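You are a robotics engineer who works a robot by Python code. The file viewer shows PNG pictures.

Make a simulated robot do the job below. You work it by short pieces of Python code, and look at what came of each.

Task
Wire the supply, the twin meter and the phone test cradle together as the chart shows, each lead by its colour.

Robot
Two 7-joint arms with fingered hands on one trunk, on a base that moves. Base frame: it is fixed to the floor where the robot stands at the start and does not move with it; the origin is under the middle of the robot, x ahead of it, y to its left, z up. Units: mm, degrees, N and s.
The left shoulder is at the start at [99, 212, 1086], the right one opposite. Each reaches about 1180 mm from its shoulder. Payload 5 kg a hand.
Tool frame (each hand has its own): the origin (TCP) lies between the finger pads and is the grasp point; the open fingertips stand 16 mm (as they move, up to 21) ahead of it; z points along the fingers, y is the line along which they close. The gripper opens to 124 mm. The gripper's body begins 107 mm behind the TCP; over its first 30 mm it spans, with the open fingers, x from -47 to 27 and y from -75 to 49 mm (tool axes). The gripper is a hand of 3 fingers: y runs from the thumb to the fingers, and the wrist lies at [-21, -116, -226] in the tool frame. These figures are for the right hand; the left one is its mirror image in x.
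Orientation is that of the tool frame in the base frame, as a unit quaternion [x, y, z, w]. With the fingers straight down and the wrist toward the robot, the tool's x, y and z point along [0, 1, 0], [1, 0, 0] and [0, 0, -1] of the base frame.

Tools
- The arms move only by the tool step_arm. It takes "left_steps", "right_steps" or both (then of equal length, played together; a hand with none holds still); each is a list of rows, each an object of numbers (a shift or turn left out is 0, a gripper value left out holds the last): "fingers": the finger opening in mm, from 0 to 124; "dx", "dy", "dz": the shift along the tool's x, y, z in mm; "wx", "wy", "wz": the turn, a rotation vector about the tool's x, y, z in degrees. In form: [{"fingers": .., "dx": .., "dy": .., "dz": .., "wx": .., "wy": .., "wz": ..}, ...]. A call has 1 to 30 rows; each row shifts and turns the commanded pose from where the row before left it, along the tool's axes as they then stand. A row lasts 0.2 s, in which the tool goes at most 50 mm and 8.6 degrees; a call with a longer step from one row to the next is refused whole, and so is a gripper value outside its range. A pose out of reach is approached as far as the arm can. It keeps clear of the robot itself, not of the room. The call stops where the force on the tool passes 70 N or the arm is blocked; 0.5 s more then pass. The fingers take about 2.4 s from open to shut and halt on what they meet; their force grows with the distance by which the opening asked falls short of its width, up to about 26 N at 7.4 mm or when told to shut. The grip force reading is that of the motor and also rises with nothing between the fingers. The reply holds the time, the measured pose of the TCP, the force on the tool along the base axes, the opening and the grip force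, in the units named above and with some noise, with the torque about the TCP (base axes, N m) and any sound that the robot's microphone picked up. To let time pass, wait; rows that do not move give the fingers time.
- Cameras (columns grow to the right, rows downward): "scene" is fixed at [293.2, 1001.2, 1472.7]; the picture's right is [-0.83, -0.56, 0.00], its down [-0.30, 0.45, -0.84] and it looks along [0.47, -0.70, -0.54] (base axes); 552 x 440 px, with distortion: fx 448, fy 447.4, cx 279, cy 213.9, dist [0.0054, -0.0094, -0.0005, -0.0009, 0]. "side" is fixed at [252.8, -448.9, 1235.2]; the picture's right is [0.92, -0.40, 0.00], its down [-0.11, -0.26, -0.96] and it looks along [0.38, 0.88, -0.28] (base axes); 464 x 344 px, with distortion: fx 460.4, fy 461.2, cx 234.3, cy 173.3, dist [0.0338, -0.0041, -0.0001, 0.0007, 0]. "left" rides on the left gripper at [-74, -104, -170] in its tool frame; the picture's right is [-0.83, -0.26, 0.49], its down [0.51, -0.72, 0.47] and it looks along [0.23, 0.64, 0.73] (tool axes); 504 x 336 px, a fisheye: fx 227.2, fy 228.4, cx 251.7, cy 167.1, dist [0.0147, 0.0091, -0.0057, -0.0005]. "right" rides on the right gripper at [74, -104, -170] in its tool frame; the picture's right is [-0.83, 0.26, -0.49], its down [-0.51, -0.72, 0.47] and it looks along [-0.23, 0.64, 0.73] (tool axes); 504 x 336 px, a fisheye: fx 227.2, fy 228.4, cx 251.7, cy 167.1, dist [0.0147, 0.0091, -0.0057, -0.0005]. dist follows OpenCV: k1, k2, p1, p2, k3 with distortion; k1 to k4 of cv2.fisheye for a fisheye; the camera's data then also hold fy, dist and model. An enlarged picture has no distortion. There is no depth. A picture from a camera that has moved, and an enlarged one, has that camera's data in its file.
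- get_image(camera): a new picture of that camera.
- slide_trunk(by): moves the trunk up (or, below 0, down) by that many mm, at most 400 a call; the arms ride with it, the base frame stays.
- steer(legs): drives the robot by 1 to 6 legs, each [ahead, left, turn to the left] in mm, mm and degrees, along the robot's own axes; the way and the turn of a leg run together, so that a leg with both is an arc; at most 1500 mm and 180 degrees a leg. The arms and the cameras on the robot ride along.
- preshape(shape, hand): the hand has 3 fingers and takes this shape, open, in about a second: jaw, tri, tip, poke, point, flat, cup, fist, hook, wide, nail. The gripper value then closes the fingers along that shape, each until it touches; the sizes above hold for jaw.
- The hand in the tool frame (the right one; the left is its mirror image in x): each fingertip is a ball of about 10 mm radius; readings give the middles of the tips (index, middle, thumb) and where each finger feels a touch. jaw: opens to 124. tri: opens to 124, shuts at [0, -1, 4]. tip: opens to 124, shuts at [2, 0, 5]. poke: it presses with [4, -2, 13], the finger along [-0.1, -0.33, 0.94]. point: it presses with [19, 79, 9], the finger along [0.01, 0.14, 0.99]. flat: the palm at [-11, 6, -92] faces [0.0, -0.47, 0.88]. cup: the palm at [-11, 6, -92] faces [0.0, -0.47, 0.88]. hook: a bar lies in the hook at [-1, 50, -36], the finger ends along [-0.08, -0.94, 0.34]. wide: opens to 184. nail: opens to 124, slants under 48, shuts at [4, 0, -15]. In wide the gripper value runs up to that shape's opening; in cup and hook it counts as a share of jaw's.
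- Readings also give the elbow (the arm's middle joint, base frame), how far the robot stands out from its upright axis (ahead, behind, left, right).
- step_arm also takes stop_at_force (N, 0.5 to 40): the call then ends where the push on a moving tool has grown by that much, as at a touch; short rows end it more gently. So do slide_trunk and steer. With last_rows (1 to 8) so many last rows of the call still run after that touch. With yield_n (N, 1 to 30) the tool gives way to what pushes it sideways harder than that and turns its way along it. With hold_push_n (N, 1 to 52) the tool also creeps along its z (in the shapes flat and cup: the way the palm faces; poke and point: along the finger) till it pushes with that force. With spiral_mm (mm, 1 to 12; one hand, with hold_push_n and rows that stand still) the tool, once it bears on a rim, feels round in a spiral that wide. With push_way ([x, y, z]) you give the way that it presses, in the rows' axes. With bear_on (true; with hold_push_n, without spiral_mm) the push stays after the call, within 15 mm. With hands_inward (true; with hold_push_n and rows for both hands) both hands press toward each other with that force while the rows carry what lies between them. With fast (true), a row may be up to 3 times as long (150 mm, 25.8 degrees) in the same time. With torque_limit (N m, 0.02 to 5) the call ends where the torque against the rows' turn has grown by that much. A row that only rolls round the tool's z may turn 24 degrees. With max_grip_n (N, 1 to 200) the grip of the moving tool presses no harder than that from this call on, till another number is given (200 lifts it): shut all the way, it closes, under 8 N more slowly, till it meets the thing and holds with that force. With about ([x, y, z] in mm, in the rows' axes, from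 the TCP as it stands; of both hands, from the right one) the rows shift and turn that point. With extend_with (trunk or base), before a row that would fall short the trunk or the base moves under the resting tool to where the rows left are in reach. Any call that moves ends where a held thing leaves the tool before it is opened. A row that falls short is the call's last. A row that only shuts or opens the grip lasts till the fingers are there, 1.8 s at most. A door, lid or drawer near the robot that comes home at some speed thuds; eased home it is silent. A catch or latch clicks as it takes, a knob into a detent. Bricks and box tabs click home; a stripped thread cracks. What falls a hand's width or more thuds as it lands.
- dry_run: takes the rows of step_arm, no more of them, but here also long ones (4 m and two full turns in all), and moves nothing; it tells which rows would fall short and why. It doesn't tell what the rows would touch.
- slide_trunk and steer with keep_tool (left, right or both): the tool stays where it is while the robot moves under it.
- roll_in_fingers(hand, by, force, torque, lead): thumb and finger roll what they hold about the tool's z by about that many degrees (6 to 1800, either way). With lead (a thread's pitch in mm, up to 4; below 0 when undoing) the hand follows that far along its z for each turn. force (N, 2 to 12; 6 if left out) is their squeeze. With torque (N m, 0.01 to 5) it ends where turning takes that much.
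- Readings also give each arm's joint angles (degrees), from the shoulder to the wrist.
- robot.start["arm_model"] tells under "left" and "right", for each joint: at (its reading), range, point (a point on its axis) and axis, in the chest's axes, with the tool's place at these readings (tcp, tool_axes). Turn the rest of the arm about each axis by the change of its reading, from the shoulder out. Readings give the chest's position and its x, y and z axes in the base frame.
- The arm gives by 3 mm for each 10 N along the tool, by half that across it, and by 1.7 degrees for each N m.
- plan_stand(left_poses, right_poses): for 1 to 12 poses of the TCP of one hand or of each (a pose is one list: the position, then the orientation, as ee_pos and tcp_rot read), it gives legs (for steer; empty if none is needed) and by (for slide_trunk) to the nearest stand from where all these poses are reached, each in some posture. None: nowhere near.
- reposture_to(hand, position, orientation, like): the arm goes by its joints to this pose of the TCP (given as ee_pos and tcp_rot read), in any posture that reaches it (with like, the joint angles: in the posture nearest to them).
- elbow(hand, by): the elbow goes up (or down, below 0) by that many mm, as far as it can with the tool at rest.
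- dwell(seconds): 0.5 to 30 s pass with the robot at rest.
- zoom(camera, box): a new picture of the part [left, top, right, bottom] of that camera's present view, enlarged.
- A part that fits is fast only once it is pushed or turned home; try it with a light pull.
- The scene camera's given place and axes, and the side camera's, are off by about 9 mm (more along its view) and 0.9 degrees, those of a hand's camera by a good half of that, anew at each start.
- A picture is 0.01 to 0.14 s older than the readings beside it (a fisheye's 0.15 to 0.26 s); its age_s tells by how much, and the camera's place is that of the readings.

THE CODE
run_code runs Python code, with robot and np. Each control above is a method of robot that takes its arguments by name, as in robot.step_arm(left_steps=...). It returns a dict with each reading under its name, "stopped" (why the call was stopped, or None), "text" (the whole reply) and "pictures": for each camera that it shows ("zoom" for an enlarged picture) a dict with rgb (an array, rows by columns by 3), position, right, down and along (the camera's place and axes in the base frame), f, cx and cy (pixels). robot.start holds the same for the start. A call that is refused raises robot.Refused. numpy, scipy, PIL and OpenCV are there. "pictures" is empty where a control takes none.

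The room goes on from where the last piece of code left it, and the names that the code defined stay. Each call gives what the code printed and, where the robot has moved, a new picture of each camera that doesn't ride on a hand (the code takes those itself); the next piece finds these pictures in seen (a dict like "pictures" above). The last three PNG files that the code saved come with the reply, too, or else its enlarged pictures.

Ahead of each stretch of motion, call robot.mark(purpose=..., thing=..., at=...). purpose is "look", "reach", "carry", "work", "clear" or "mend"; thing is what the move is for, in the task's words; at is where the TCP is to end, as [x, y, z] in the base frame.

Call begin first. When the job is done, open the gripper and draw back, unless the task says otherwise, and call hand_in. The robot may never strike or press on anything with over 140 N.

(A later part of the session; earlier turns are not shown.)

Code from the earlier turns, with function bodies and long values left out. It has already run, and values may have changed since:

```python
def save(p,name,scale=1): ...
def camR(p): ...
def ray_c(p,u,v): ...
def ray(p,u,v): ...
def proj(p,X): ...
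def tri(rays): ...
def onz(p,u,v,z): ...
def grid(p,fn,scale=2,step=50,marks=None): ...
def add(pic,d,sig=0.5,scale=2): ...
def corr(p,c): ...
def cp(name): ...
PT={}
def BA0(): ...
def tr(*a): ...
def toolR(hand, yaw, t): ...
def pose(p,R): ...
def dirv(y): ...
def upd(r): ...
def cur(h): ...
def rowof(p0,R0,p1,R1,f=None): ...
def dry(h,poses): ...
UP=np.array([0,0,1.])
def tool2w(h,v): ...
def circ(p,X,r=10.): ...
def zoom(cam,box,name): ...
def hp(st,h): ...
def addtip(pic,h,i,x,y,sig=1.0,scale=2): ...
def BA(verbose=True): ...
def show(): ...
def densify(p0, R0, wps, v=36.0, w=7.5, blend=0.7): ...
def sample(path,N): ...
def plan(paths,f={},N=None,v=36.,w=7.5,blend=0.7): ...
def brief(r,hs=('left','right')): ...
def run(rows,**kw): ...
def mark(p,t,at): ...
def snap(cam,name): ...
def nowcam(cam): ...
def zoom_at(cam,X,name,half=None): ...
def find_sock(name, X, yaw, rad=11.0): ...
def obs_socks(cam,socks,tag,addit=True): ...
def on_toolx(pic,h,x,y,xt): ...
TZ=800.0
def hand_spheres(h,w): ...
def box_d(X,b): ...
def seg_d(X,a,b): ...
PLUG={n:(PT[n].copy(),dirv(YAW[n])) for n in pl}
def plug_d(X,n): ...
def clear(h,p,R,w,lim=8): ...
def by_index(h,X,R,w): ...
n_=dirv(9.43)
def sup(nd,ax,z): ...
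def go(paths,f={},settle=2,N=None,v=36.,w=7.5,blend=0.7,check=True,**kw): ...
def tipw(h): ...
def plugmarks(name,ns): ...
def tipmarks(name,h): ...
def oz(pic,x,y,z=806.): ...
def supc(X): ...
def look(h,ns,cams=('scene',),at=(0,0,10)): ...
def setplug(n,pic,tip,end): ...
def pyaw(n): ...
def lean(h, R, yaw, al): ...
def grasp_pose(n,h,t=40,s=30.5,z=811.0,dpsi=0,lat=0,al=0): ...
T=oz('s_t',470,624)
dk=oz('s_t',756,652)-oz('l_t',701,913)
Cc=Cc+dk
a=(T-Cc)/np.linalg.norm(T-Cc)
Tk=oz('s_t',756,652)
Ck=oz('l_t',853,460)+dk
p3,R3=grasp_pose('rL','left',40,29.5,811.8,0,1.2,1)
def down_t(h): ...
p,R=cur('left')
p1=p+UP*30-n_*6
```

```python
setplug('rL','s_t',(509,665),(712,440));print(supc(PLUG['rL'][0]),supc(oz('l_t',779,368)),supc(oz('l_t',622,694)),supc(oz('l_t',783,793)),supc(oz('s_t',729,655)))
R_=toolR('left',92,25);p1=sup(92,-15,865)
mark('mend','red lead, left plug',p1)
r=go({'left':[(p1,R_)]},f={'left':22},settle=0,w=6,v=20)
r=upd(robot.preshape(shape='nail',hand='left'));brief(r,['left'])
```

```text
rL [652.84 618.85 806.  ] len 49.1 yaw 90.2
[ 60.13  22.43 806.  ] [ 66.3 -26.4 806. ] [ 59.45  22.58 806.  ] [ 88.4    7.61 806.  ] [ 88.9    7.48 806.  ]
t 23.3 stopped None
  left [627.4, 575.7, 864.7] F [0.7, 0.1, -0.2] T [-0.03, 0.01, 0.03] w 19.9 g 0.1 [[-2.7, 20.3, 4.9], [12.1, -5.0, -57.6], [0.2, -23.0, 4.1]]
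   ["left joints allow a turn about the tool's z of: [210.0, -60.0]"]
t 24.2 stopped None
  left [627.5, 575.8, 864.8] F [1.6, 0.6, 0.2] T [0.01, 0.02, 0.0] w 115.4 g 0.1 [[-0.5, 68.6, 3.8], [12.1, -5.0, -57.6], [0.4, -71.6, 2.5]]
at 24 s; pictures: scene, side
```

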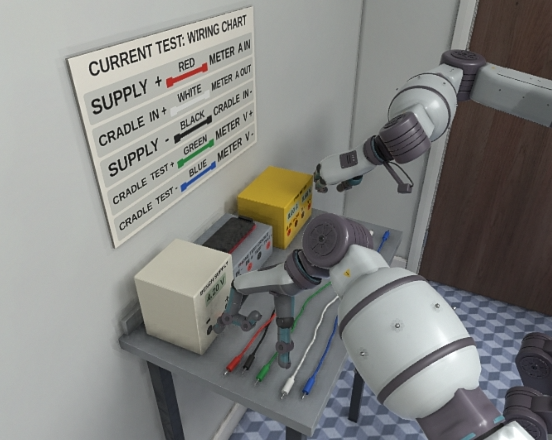

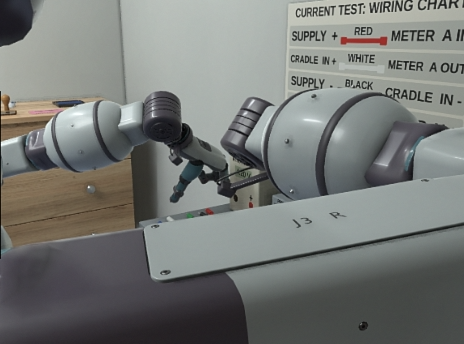

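```python
p1=sup(76,-12,848)
mark('reach','red lead, left plug',p1)
rows={'left_steps':[{'fingers':22.0}]+[{'dx':0.0}]*5+plan({'left':[(p1,R_)]},N=5)['left_steps']+[{'dx':0.0}]*3}
r=run(rows)
look('left',['rL'],('scene','side'),at=(0,0,-15))
```

```text
t 29.4 stopped None
  left [643.1, 583.0, 848.6] F [0.0, -0.1, 0.7] T [0.04, 0.0, -0.02] w 24.0 g 0.1 [[-5.4, 21.9, -14.6], [13.2, -5.6, -56.8], [-3.3, -21.5, -17.3]]
   ['left_mean force: [0.07, 0.17, 0.03]', 'right_mean force: [-0.27, 0.01, -0.06]', "left joints allow a turn about the tool's z of: [210.0, -60.0]"]
at 29 s; pictures: scene, side, a.png, b.png, c.png
```

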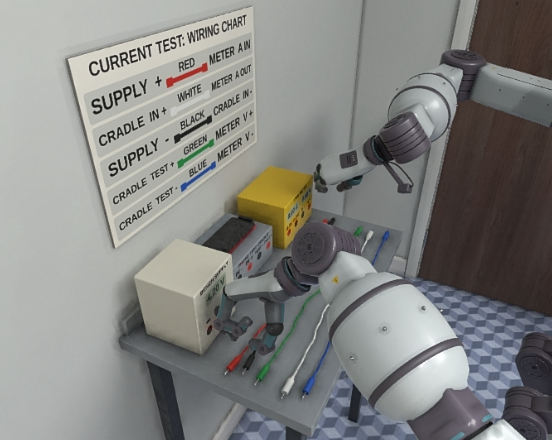

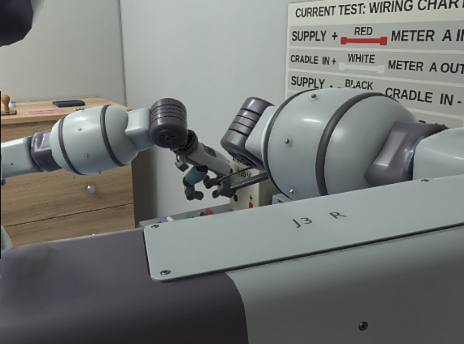

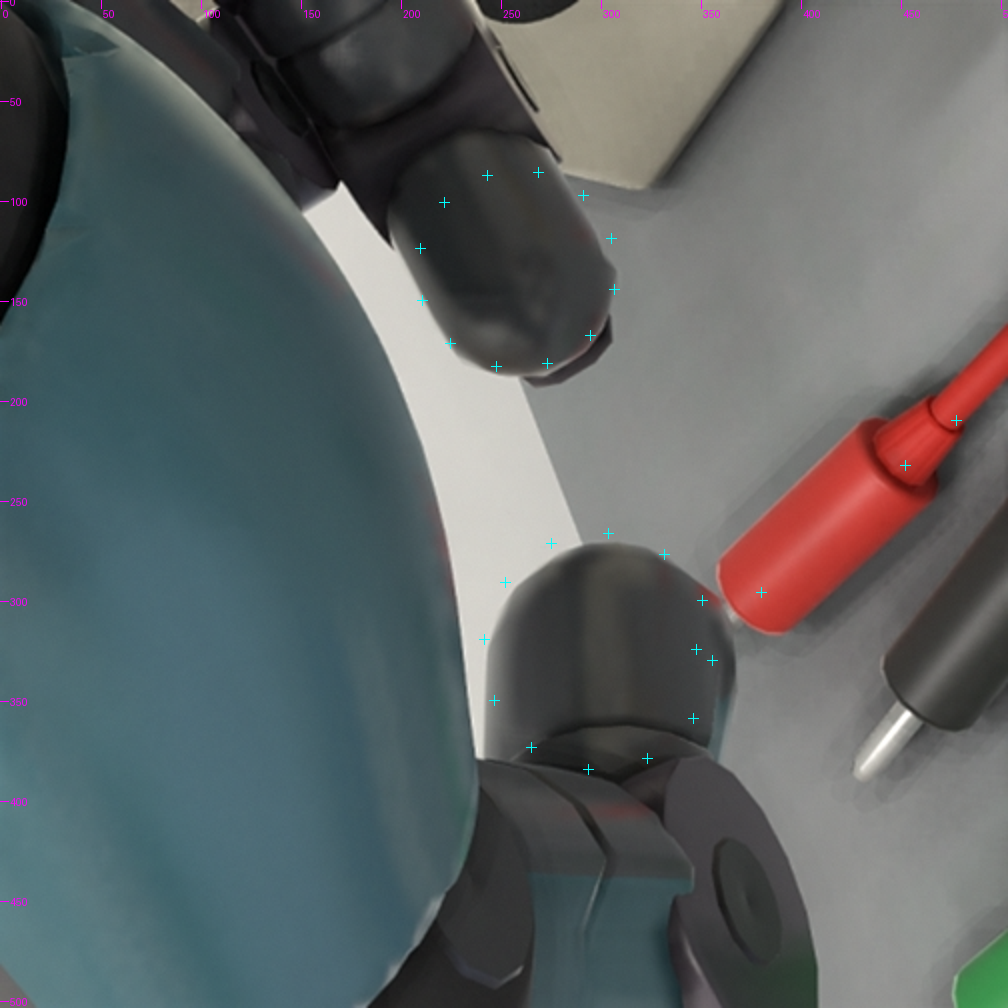

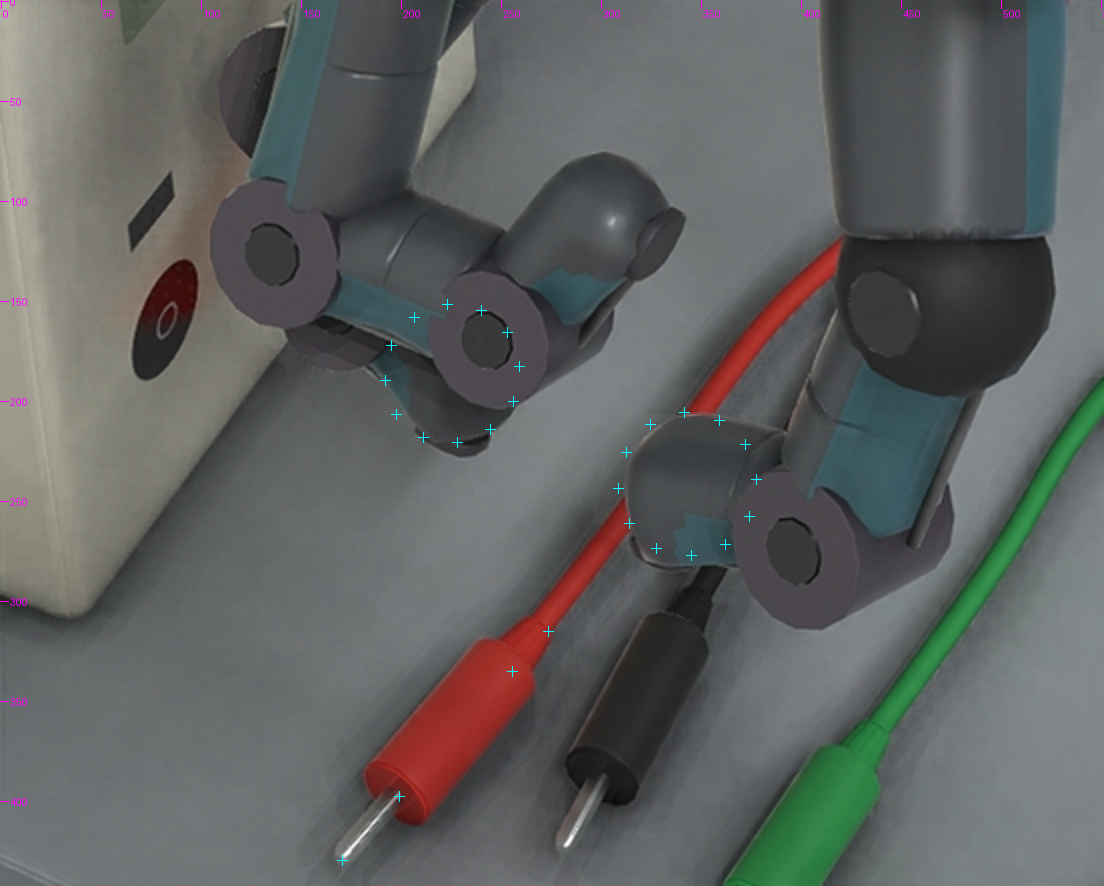

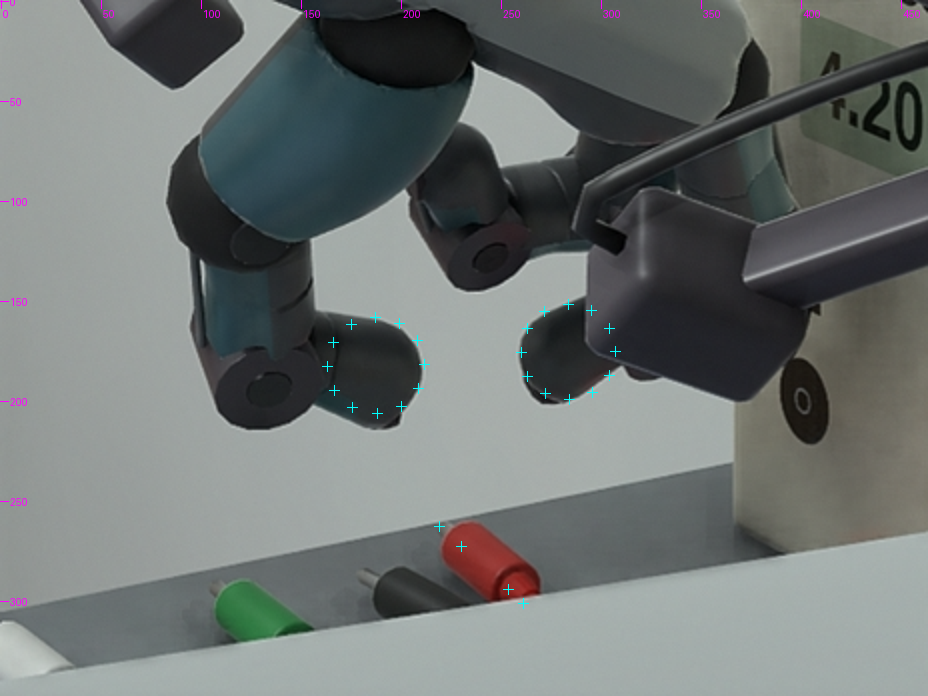

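```python
print('th IP',on_toolx('d_t','left',268,389,-15),on_toolx('s_t','left',793,551,8),on_toolx('l_t','left',748,900,-15))
print('th MP',on_toolx('d_t','left',257,243,-14),on_toolx('s_t','left',884,313,10))
print('mid PIP',on_toolx('s_t','left',272,254,24),'mid DIP',on_toolx('s_t','left',486,340,23),on_toolx('d_t','left',490,256,3))
print('idx PIP',on_toolx('s_t','left',277,95,3),'DIP',on_toolx('s_t','left',335,318,4),on_toolx('l_t','left',520,75,-16))
print('idx nail',on_toolx('s_t','left',470,452,-5.4),on_toolx('l_t','left',575,372,-5.4),on_toolx('d_t','left',546,402,-5.4))
print('th nail',on_toolx('d_t','left',397,422,-3.3),on_toolx('s_t','left',634,540,-3.3))
print('balls',on_toolx('d_t','left',373,375,-3.3),on_toolx('d_t','left',568,354,-5.4),on_toolx('s_t','left',700,490,-3.3),on_toolx('l_t','left',518,281,-5.4),on_toolx('l_t','left',610,668,-3.3))
p,R=cur('left');w2t=lambda X:R.T@(X-p)
for nm,a in (('IPc',[('d_t',268,389),('l_t',748,900)]),):
    X,e=tr(*a);print(nm,w2t(X),e)
```

```text
th IP [-15.   -51.03 -27.33] [  8.   -45.59 -22.14] [-15.   -52.46 -31.51]
th MP [-14.   -58.47 -67.65] [ 10.   -51.36 -62.67]
mid PIP [ 24.    39.2  -35.85] mid DIP [ 23.     2.02 -38.55] [  3.     3.27 -37.95]
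idx PIP [  3.    57.15 -47.58] DIP [  4.    38.29 -19.44] [-16.    34.89 -24.92]
idx nail [-5.4  15.99 -4.28] [-5.4  12.08 -7.97] [-5.4  19.08 -0.68]
th nail [ -3.3  -14.13   0.36] [ -3.3  -15.08  -5.17]
balls [ -3.3  -21.82 -14.72] [ -5.4   21.84 -14.09] [ -3.3  -23.62 -17.36] [ -5.4   19.94 -15.39] [ -3.3  -22.87 -16.03]
IPc [-12.33 -49.76 -24.6 ] [0.1, 0.1]
at 29 s; pictures: none, as the robot has not moved
```

```python
def hand_spheres(h,w):   # nail shape, w up to about 30; right-hand coordinates
    k=(w-24)/2
    S={'ib':(5,21.5+k,-14.7,10),'inail':(5,17.5+k,-5.5,2.5),'imid':(5.5,29+k,-18.5,10),'dip':(6,37+k,-22,10.5),'pip':(7,55+k*.6,-46,12),'mcp':(10,40,-99,13),
       'mpip':(-13.5,40,-36,12.5),'mmcp':(-15,40,-99,13),'palm':(-24,28,-102,14),'mdip':(-13.5,3,-38,11.5),
       'tb':(3.3,-22-k,-16,11),'tnail':(3.3,-16.5-k,-5.5,2.5),'tmid':(2.6,-35-k,-20,11),'tip':(2,-48-k,-24,12),'tmp':(2,-55-k*.5,-65,16),'body':(-20,-30,-135,30),'cam':(74,-104,-170,28),'wrist':(-21,-116,-226,60)}
    m=1 if h=='right' else -1
    return {n:(np.array([v[0]*m,v[1],v[2]]),v[3]) for n,v in S.items()}
PIN={'left':np.array([-4.3,0,-15.3]),'right':np.array([4.3,0,-15.3])}
TILT=35
pr,Rr=grasp_pose('kR','right',TILT,33,880,0,-32)
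pl_,Rl=grasp_pose('bL','left',TILT,33,890,-25,0)
print(pr,pl_)
mark('reach','black lead, right plug',pr)
r=go({'right':[(pr,Rr)],'left':[(cur('left')[0]+[-30,-5,20],cur('left')[1]),(pl_,Rl)]},settle=0)
r=upd(robot.preshape(shape='nail',hand='right'));brief(r,['right'])
```

```text
[692.55  73.18 869.93] [521.37 561.27 879.93]
t 31.1 stopped None
  right [691.9, 74.0, 869.5] F [-0.4, 0.1, -0.3] T [0.0, 0.02, -0.02] w 20.8 g 0.1 [[1.5, 19.5, 5.6], [-13.3, -3.5, -57.0], [-0.2, -22.3, 3.4]]
  left [521.5, 560.6, 879.5] F [0.0, -0.2, -0.4] T [-0.02, -0.05, 0.01] w 24.0 g 0.1 [[-5.4, 21.9, -14.6], [13.2, -5.6, -56.8], [-3.3, -21.5, -17.3]]
   ["left joints allow a turn about the tool's z of: [230.0, -30.0]", "right joints allow a turn about the tool's z of: [110.0, -220.0]"]
t 32.0 stopped None
  right [691.4, 73.6, 869.9] F [-1.2, 0.9, 0.8] T [-0.02, 0.03, -0.03] w 111.1 g 0.1 [[0.4, 69.0, 3.1], [-13.3, -3.5, -57.0], [-0.5, -70.4, 3.3]]
at 32 s; pictures: scene, side
```

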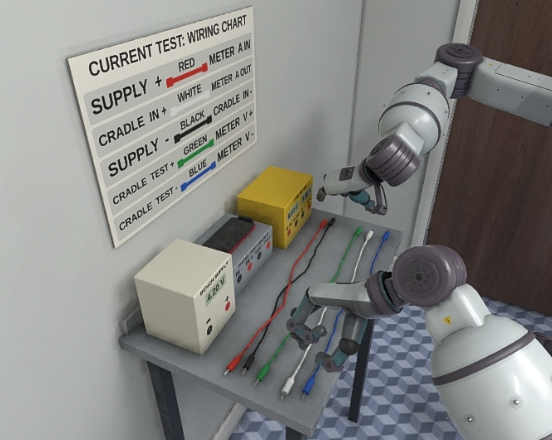

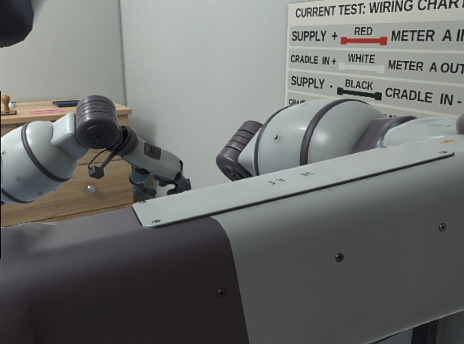

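```python
a=zoom('scene',[200,200,400,410],'s_t');grid(a,'a.png')
b=zoom_at('scene',PT['kR']+[0,30,0],'s_t2');grid(b,'b.png',marks=[proj(cp('s_t2'),PT[n]) for n in ('rR','rRc','kR','kRc')])
c=snap('right','r_f');save(c,'c.png',2)
```

```text
at 35 s; pictures: a.png, b.png, c.png
```

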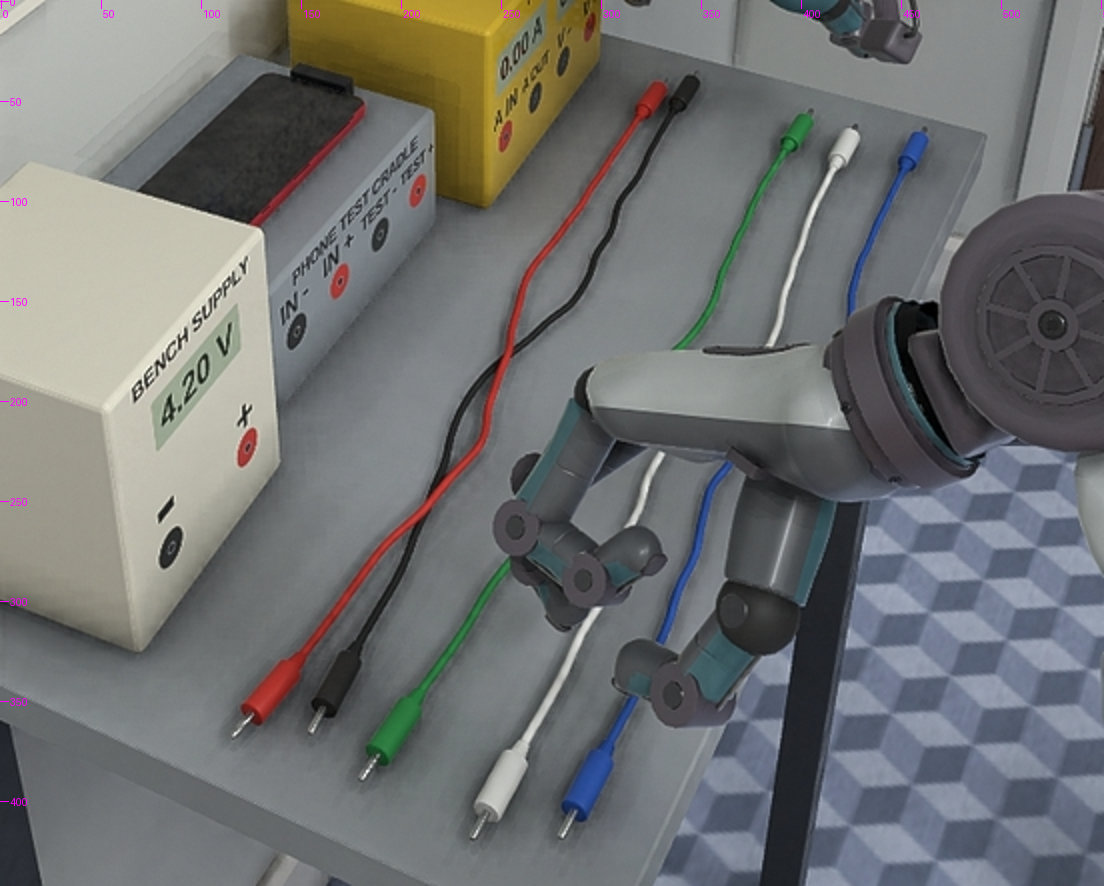

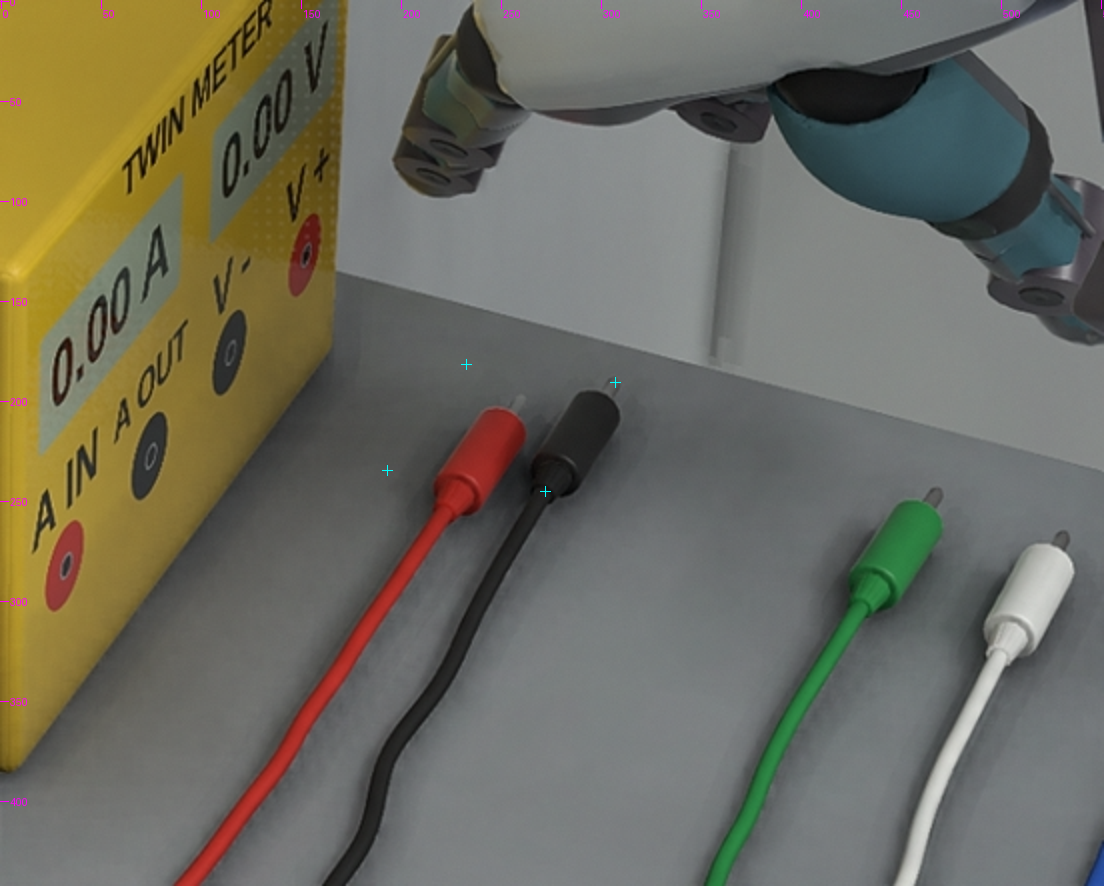

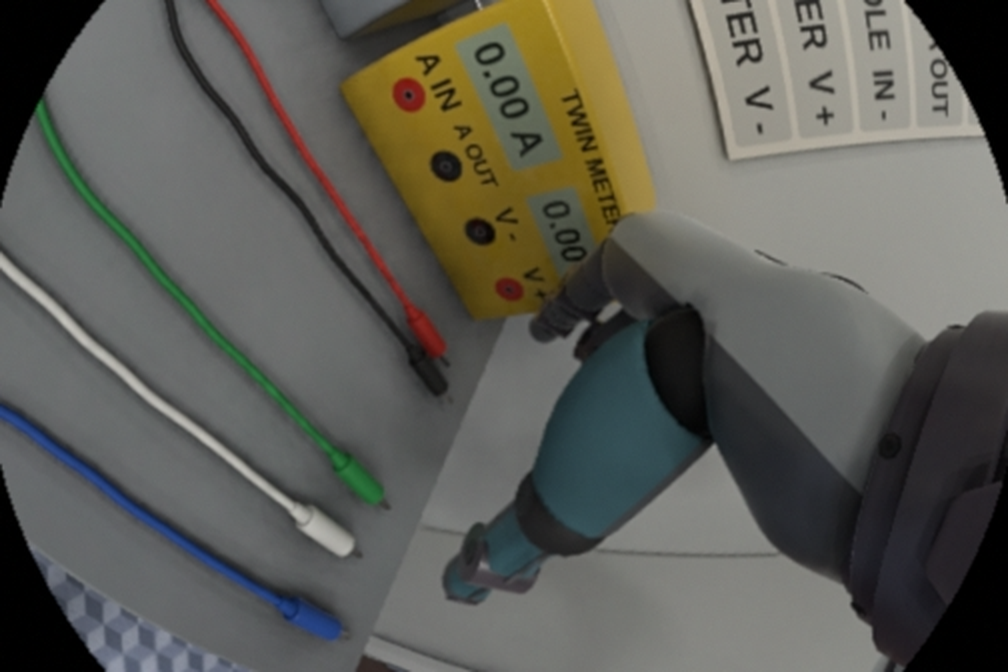

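```python
setplug('rR','s_t2',(521,398),(447,509));setplug('kR','s_t2',(613,382),(541,494))
def nail_pose(n,h,s,nh,ball_l=None,lat=0,w=22,t=None,dpsi=0,al=0):
    # nh: height of the nails over the bench; ball_l: index ball's offset from the plug's axis (toward the finger side)
    t=t or TILT
    if ball_l is not None: lat=ball_l-(21.5+(w-24)/2)
    return grasp_pose(n,h,t,s,TZ+13.2+nh,dpsi,lat,al)
pA,RA=nail_pose('kR','right',21,26,ball_l=14.5,w=23)
print(clear('right',pA,RA,23,10))
mark('reach','black lead, right plug',pA)
rows={'right_steps':[{'fingers':21.0}]+[{'dx':0.0}]*3+plan({'right':[(pA+UP*12-RA[:,1]*6,RA),(pA,RA)]},N=6)['right_steps']+[{'dx':0.0}]*3}
r=run(rows);print(cur('right')[0]-pA)
look('right',['rR','kR','gR'],at=(15,0,0))
```

```text
rR [742.2   76.06 806.  ] len 48.2 yaw -80.9
kR [728.02  58.66 806.  ] len 49.1 yaw -80.9
[(4.5, 'pip', 'meter')]
t 40.1 stopped None
  right [719.8, 66.3, 828.2] F [-0.2, 0.5, 0.4] T [0.01, 0.03, 0.01] w 20.1 g 0.0 [[4.4, 20.1, -14.1], [-13.3, -3.5, -57.0], [2.9, -21.2, -15.6]]
   ['left_mean force: [0.1, -0.09, 0.4]', 'right_mean force: [-0.02, -0.06, 0.18]', "right joints allow a turn about the tool's z of: [110.0, -210.0]"]
[-0.43  0.07 -0.93]
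at 40 s; pictures: scene, side, a.png, b.png
```

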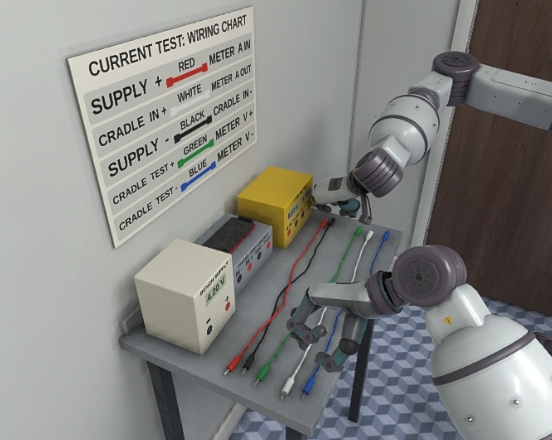

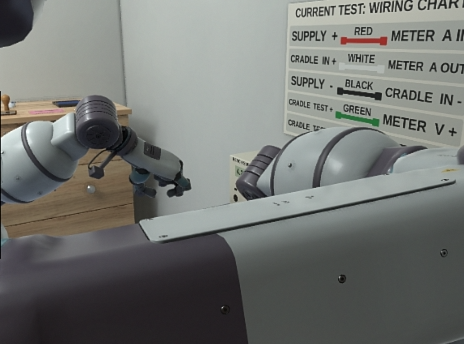

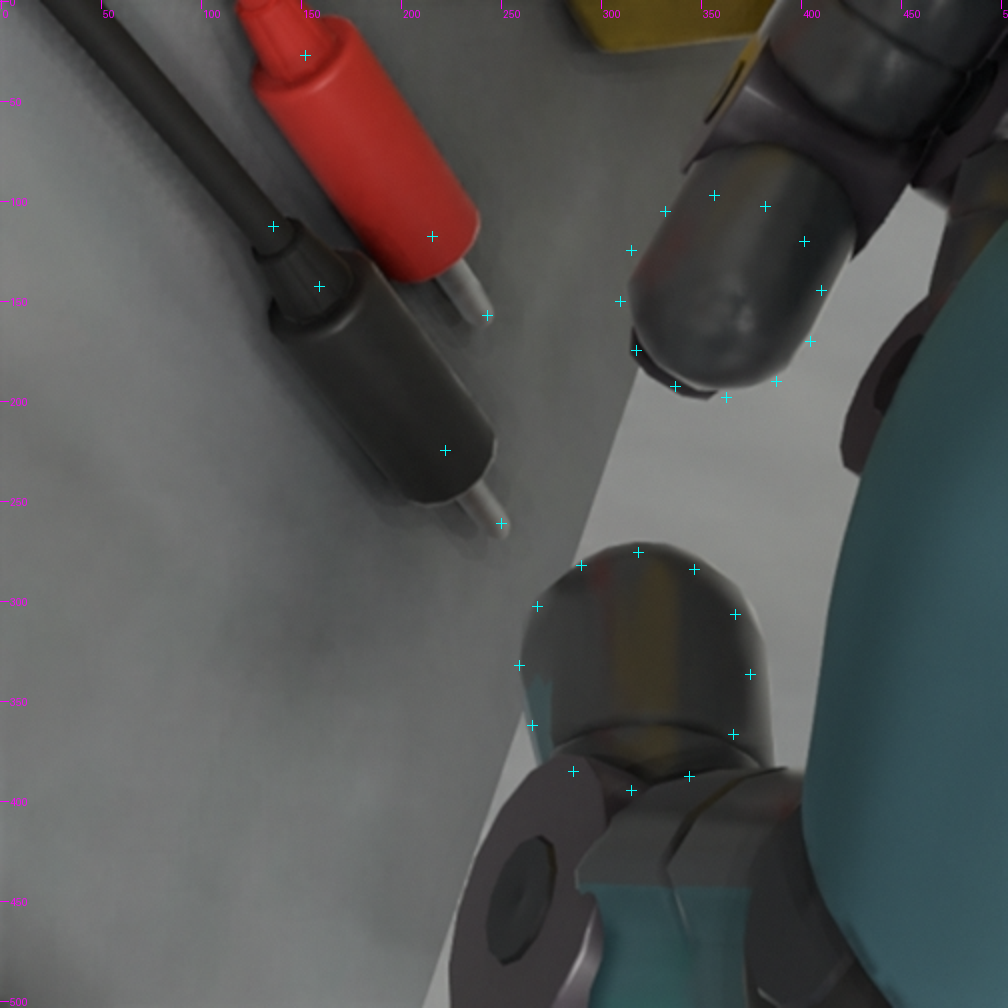

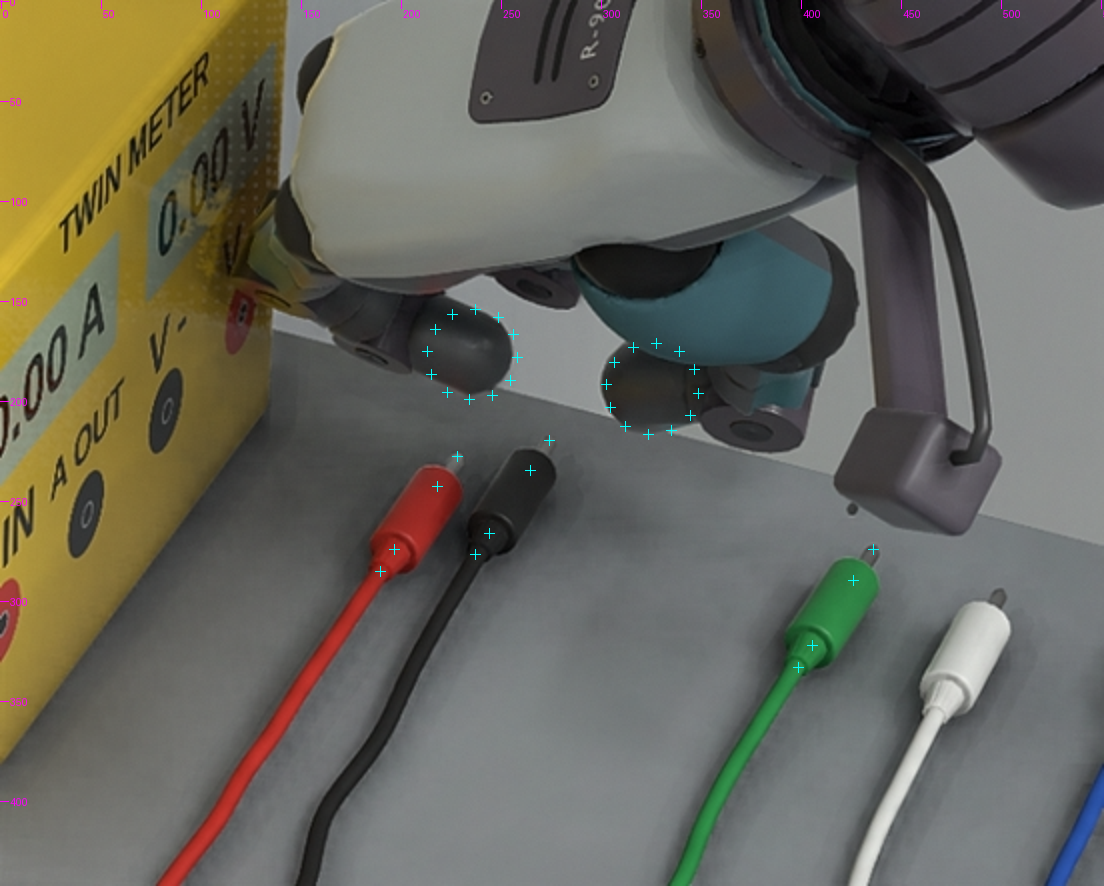

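```python
A=nail_pose('kR','right',21,6.5,ball_l=14,w=21);B=nail_pose('kR','right',22,5.5,ball_l=4,w=19);C=nail_pose('kR','right',29,2.8,ball_l=-8,w=15);D=nail_pose('kR','right',32,0.5,ball_l=-10,w=15)
for P_,w_ in ((A,21),(B,19),(C,15),(D,15)): print(clear('right',*P_,w_,4))
mark('reach','black lead, right plug',D[0])
r=go({'right':[(A[0],A[1],8),B,C,D]},f={'right':{5:15}},v=5,blend=0.4,stop_at_force=4)
print(cur('right')[0]-D[0])
look('right',['rR','kR','gR'],at=(10,0,-5))
```

```text
[(0.1, 'ib', 'rR'), (1.3, 'imid', 'rR'), (2.8, 'inail', 'kR'), (3.0, 'ib', 'kR')]
[(-4.2, 'inail', 'kR'), (-3.5, 'ib', 'kR'), (0.2, 'imid', 'rR'), (1.0, 'dip', 'rR'), (2.6, 'imid', 'kR'), (3.0, 'ib', 'rR')]
[(-4.1, 'imid', 'kR'), (-3.9, 'ib', 'kR'), (-0.2, 'dip', 'kR'), (0.7, 'dip', 'rR'), (2.7, 'tip', 'gR'), (3.6, 'inail', 'kR')]
[(-6.0, 'imid', 'kR'), (-3.9, 'ib', 'kR'), (-3.1, 'dip', 'kR'), (-0.3, 'tip', 'gR'), (0.1, 'dip', 'rR'), (2.8, 'inail', 'table'), (2.8, 'ib', 'table'), (3.7, 'tnail', 'table'), (3.8, 'tb', 'table')]
t 42.9 stopped stopped in row 11 (right hand): the force on the tool changed by as much as was asked; the commanded pose now lies on the row's line, as far along as the tool got
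  right [698.1, 74.0, 806.1] F [0.4, -0.3, 1.7] T [0.03, -0.07, -0.01] w 15.9 g 0.0 [[4.7, 18.4, -13.7], [-12.9, -5.4, -57.0], [2.3, -17.2, -16.8]]
   ['left_mean force: [0.55, 0.6, 0.66]', 'right_mean force: [-0.65, -0.47, 6.23]', 'right_touch: [[8.0, 38.4, -18.3], -, -]', "right joints allow a turn about the tool's z of: [100.0, -230.0]", "stopped in row 11 (right hand): the force on the tool changed by as much as was asked; the commanded pose now lies on the row's line, as far along as the tool got"]
[-0.15  0.15  2.47]
at 43 s; pictures: scene, side, a.png, b.png
```

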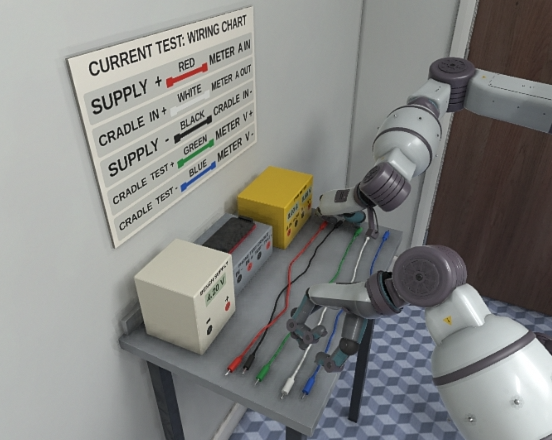

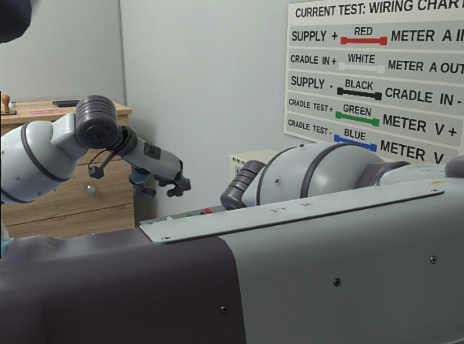

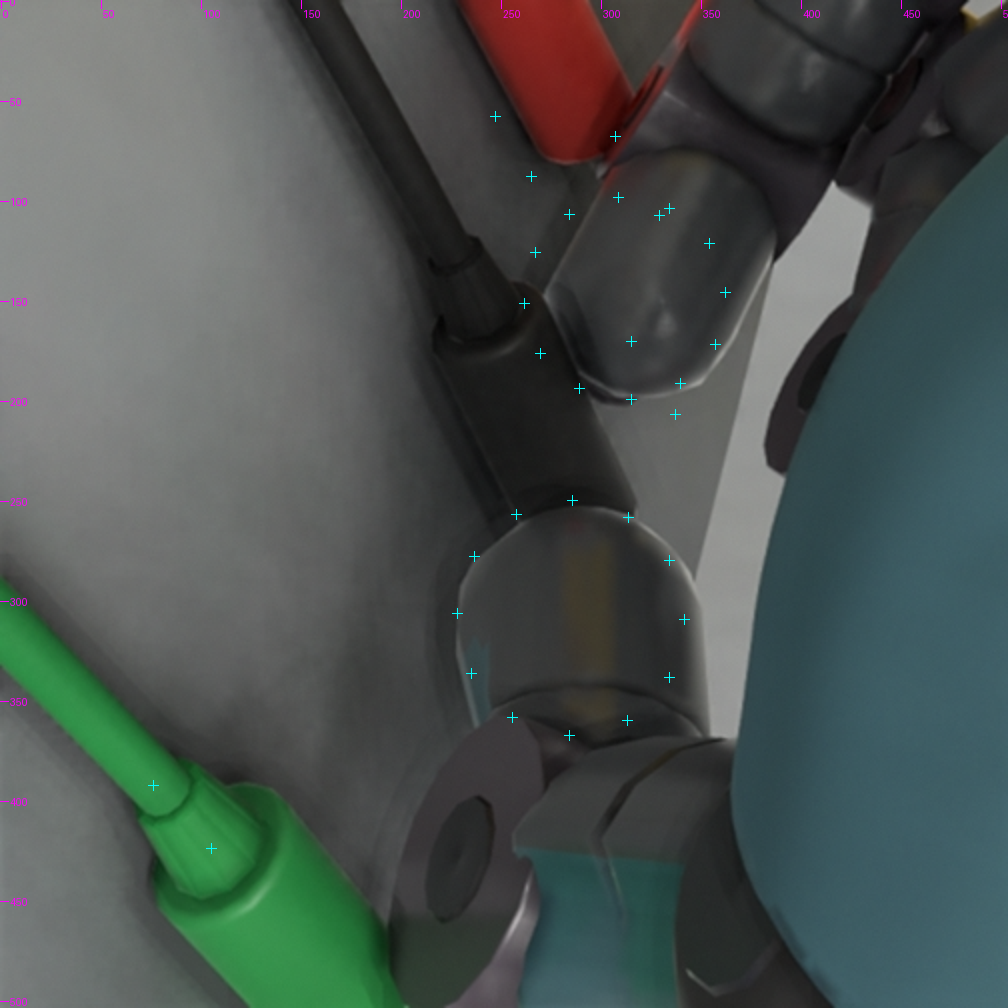

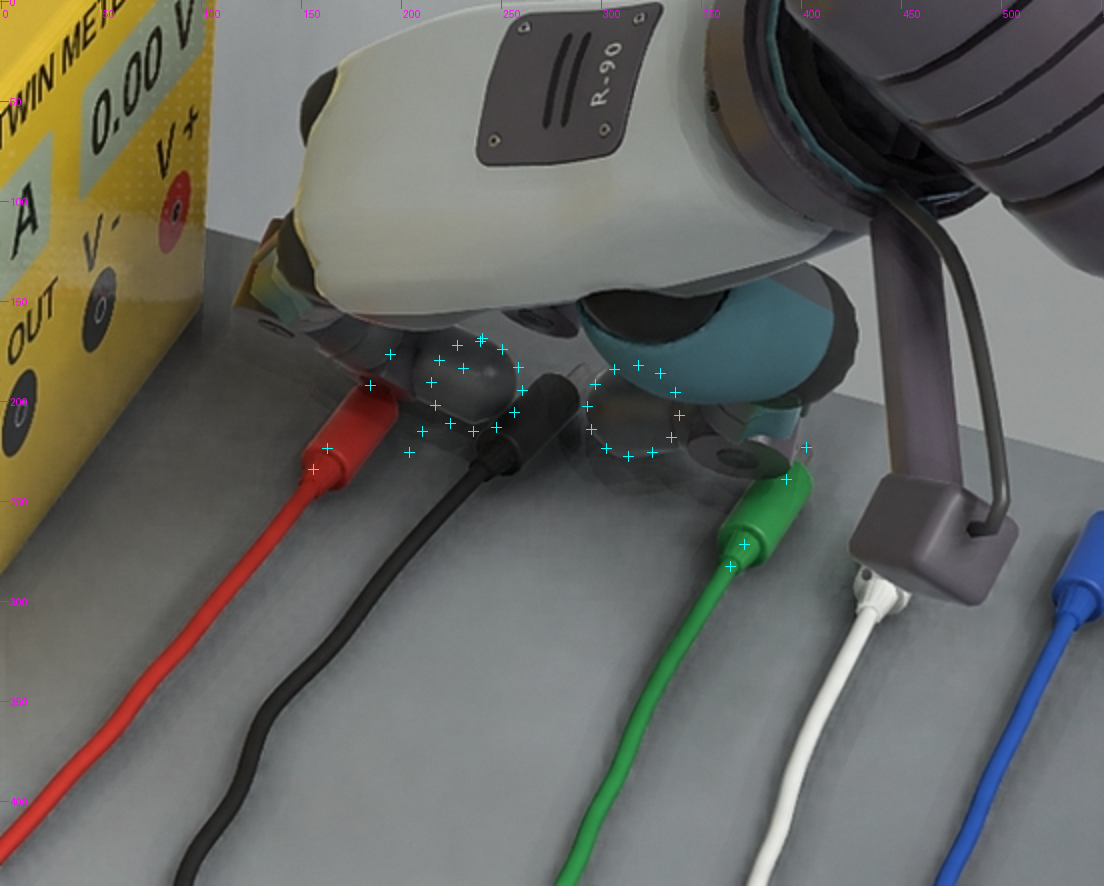

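```python
setplug('kR','s_t',(584,365),(480,468))
print(oz('r_t',456,255),oz('r_t',490,322),oz('s_t',480,468))
print('red',oz('s_t',310,486),oz('r_t',583,118),PLUG['rR'][0]-PLUG['rR'][1]*13.5,PLUG['rR'][0]-PLUG['rR'][1]*49)
print('green',oz('r_t',165,795),oz('s_t',732,565),PT['gRc'])
print(tipw('right'))
for s in (30,32):
  for lat in (0,-2,2):
    P_=nail_pose('kR','right',s,0.3,lat=lat,w=13);print(s,lat,P_[0],clear('right',*P_,13,4))
```

```text
kR [703.99  55.4  806.  ] len 49.1 yaw -90.5
[704.12 104.01 806.  ] [704.27  95.25 806.  ] [704.45 104.49 806.  ]
red [732.   131.24 806.  ] [735.27  95.84 806.  ] [740.08  89.39 806.  ] [734.49 124.45 806.  ]
green [643.14 105.6  806.  ] [642.83 106.62 806.  ] [642.89 106.31 806.63]
[array([714.39,  88.42, 814.76]), array([688.86,  95.05, 860.1 ]), array([679.21,  82.72, 818.37])]
30 0 [704.16  73.1  803.43] [(-3.8, 'dip', 'rR'), (-0.5, 'imid', 'rR'), (1.3, 'ib', 'kR'), (1.6, 'tb', 'kR'), (2.5, 'tnail', 'kR'), (2.6, 'inail', 'table'), (2.6, 'ib', 'table'), (3.5, 'inail', 'kR'), (3.5, 'tnail', 'table'), (3.6, 'tb', 'table')]
30 -2 [702.16  73.12 803.43] [(-3.1, 'dip', 'rR'), (-0.5, 'ib', 'kR'), (1.1, 'imid', 'rR'), (1.5, 'inail', 'kR'), (2.6, 'inail', 'table'), (2.6, 'ib', 'table'), (3.4, 'tb', 'kR'), (3.5, 'tnail', 'table'), (3.6, 'tb', 'table'), (3.8, 'tip', 'gR')]
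30 2 [706.16  73.08 803.43] [(-4.3, 'dip', 'rR'), (-2.0, 'imid', 'rR'), (-0.1, 'tb', 'kR'), (0.5, 'tnail', 'kR'), (2.6, 'inail', 'table'), (2.6, 'ib', 'table'), (3.2, 'ib', 'kR'), (3.4, 'ib', 'rR'), (3.5, 'tnail', 'table'), (3.6, 'tb', 'table')]
32 0 [704.17  75.1  803.43] [(-3.9, 'dip', 'rR'), (-0.7, 'imid', 'rR'), (1.3, 'ib', 'kR'), (1.6, 'tb', 'kR'), (2.5, 'tnail', 'kR'), (2.6, 'inail', 'table'), (2.6, 'ib', 'table'), (3.5, 'inail', 'kR'), (3.5, 'tnail', 'table'), (3.6, 'tb', 'table')]
32 -2 [702.17  75.12 803.43] [(-3.2, 'dip', 'rR'), (-0.5, 'ib', 'kR'), (0.9, 'imid', 'rR'), (1.5, 'inail', 'kR'), (2.6, 'inail', 'table'), (2.6, 'ib', 'table'), (3.4, 'tb', 'kR'), (3.5, 'tnail', 'table'), (3.6, 'tb', 'table'), (4.0, 'tip', 'gR')]
32 2 [706.17  75.08 803.43] [(-4.4, 'dip', 'rR'), (-2.2, 'imid', 'rR'), (-0.1, 'tb', 'kR'), (0.5, 'tnail', 'kR'), (2.6, 'inail', 'table'), (2.6, 'ib', 'table'), (3.1, 'ib', 'rR'), (3.2, 'ib', 'kR'), (3.5, 'tnail', 'table'), (3.6, 'tb', 'table')]
at 43 s; pictures: none, as the robot has not moved
```

```python
a_=dirv(-84.7);PLUG['rR']=(np.array([732,131.2,806.])+a_*49.5,a_)
P_=nail_pose('kR','right',29.5,0.8,lat=-5.5,w=15)
mark('reach','black lead, right plug',P_[0])
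r=go({'right':[(P_[0]+UP*2.2,P_[1]),P_]},v=4,w=4,blend=0.4,settle=0,stop_at_force=4)
r=run({'right_steps':[{'dx':0.0}]*4},hold_push_n=3,push_way=down_t('right'))
print(cur('right')[0]-P_[0],tipw('right'))
look('right',['rR','kR','gR'],at=(10,0,-5))
```

```text
t 44.2 stopped None
  right [700.3, 71.4, 805.0] F [0.2, 0.4, -0.5] T [0.0, 0.04, 0.02] w 14.4 g 0.2 [[4.7, 18.4, -13.7], [-12.9, -5.4, -57.0], [2.3, -17.2, -16.8]]
   ["right joints allow a turn about the tool's z of: [90.0, -200.0]"]
t 45.5 stopped None
  right [699.7, 71.6, 800.8] F [-0.8, -0.2, 2.5] T [0.03, -0.05, -0.04] w 16.0 g 0.1 [[5.9, 17.6, -14.8], [-12.9, -5.4, -57.0], [2.3, -17.2, -16.8]]
   ['left_mean force: [0.11, -0.15, -0.03]', 'right_mean force: [-0.18, -0.54, 1.24]', 'right_touch: [[7.2, 39.9, -20.3], -, -]', "right joints allow a turn about the tool's z of: [90.0, -200.0]"]
[ 1.05 -1.05 -3.13] [array([717.4 ,  84.76, 809.58]), array([694.35,  93.83, 854.86]), array([682.57,  83.29, 813.18])]
at 45 s; pictures: scene, side, a.png, b.png
```

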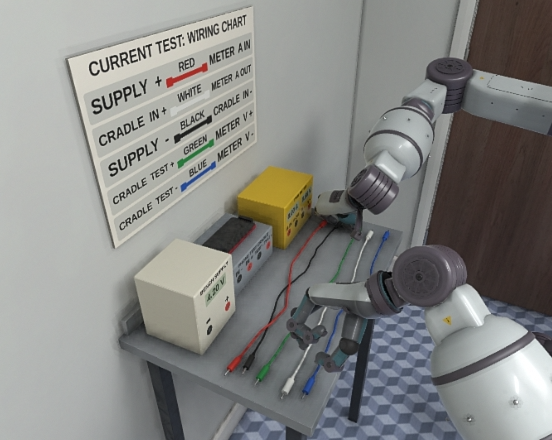

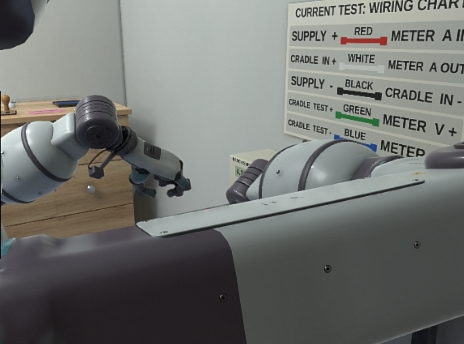

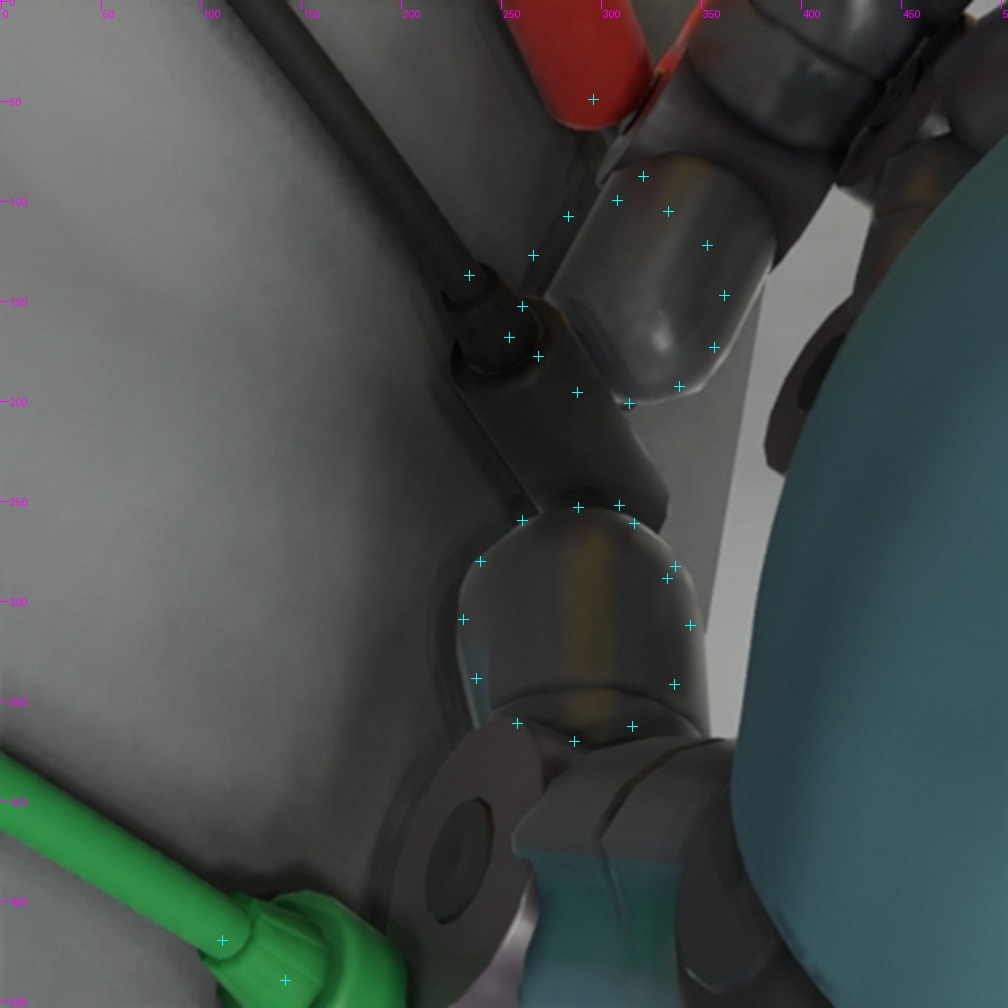

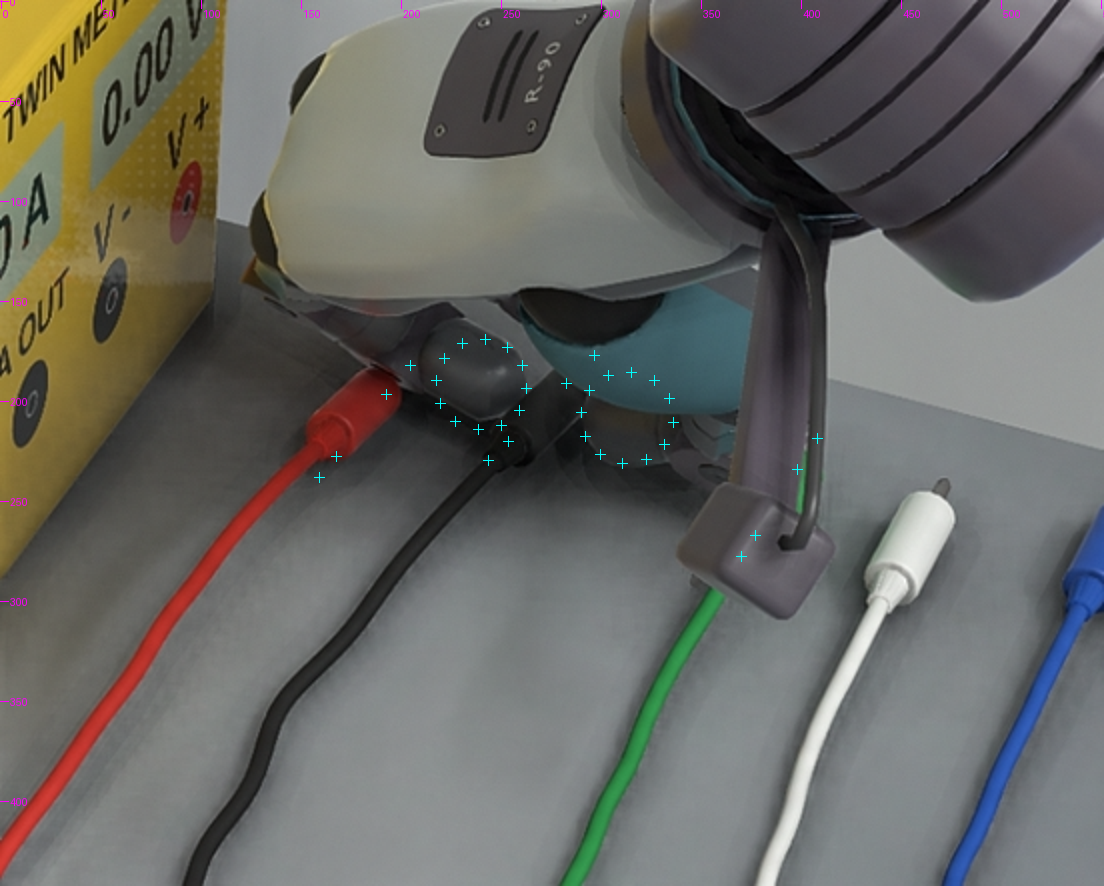

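```python
mark('reach','black lead, right plug',cur('right')[0])
r=run({'right_steps':[{'fingers':0.0},{'dx':0.0},{'dx':0.0},{'dx':0.0}]},max_grip_n=5,hold_push_n=3,push_way=down_t('right'))
print(tipw('right'))
look('right',[],at=(10,0,-5))
```

```text
t 47.4 stopped None
  right [699.8, 72.0, 801.0] F [1.0, -0.1, 2.6] T [0.03, 0.0, -0.03] w 6.8 g 4.8 [[6.5, 13.1, -15.0], [-13.1, -3.9, -66.4], [3.6, -13.9, -17.3]]
   ['left_mean force: [0.02, -0.21, -0.18]', 'right_mean force: [0.57, -0.42, 2.69]', 'right_touch: [[8.0, 5.8, -7.9], -, [3.3, -5.9, -8.9]]', "right joints allow a turn about the tool's z of: [90.0, -200.0]"]
[array([713.01,  85.81, 809.59]), array([695.97,  99.45, 862.87]), array([685.99,  85.01, 813.05])]
at 48 s; pictures: scene, side, a.png, b.png
```

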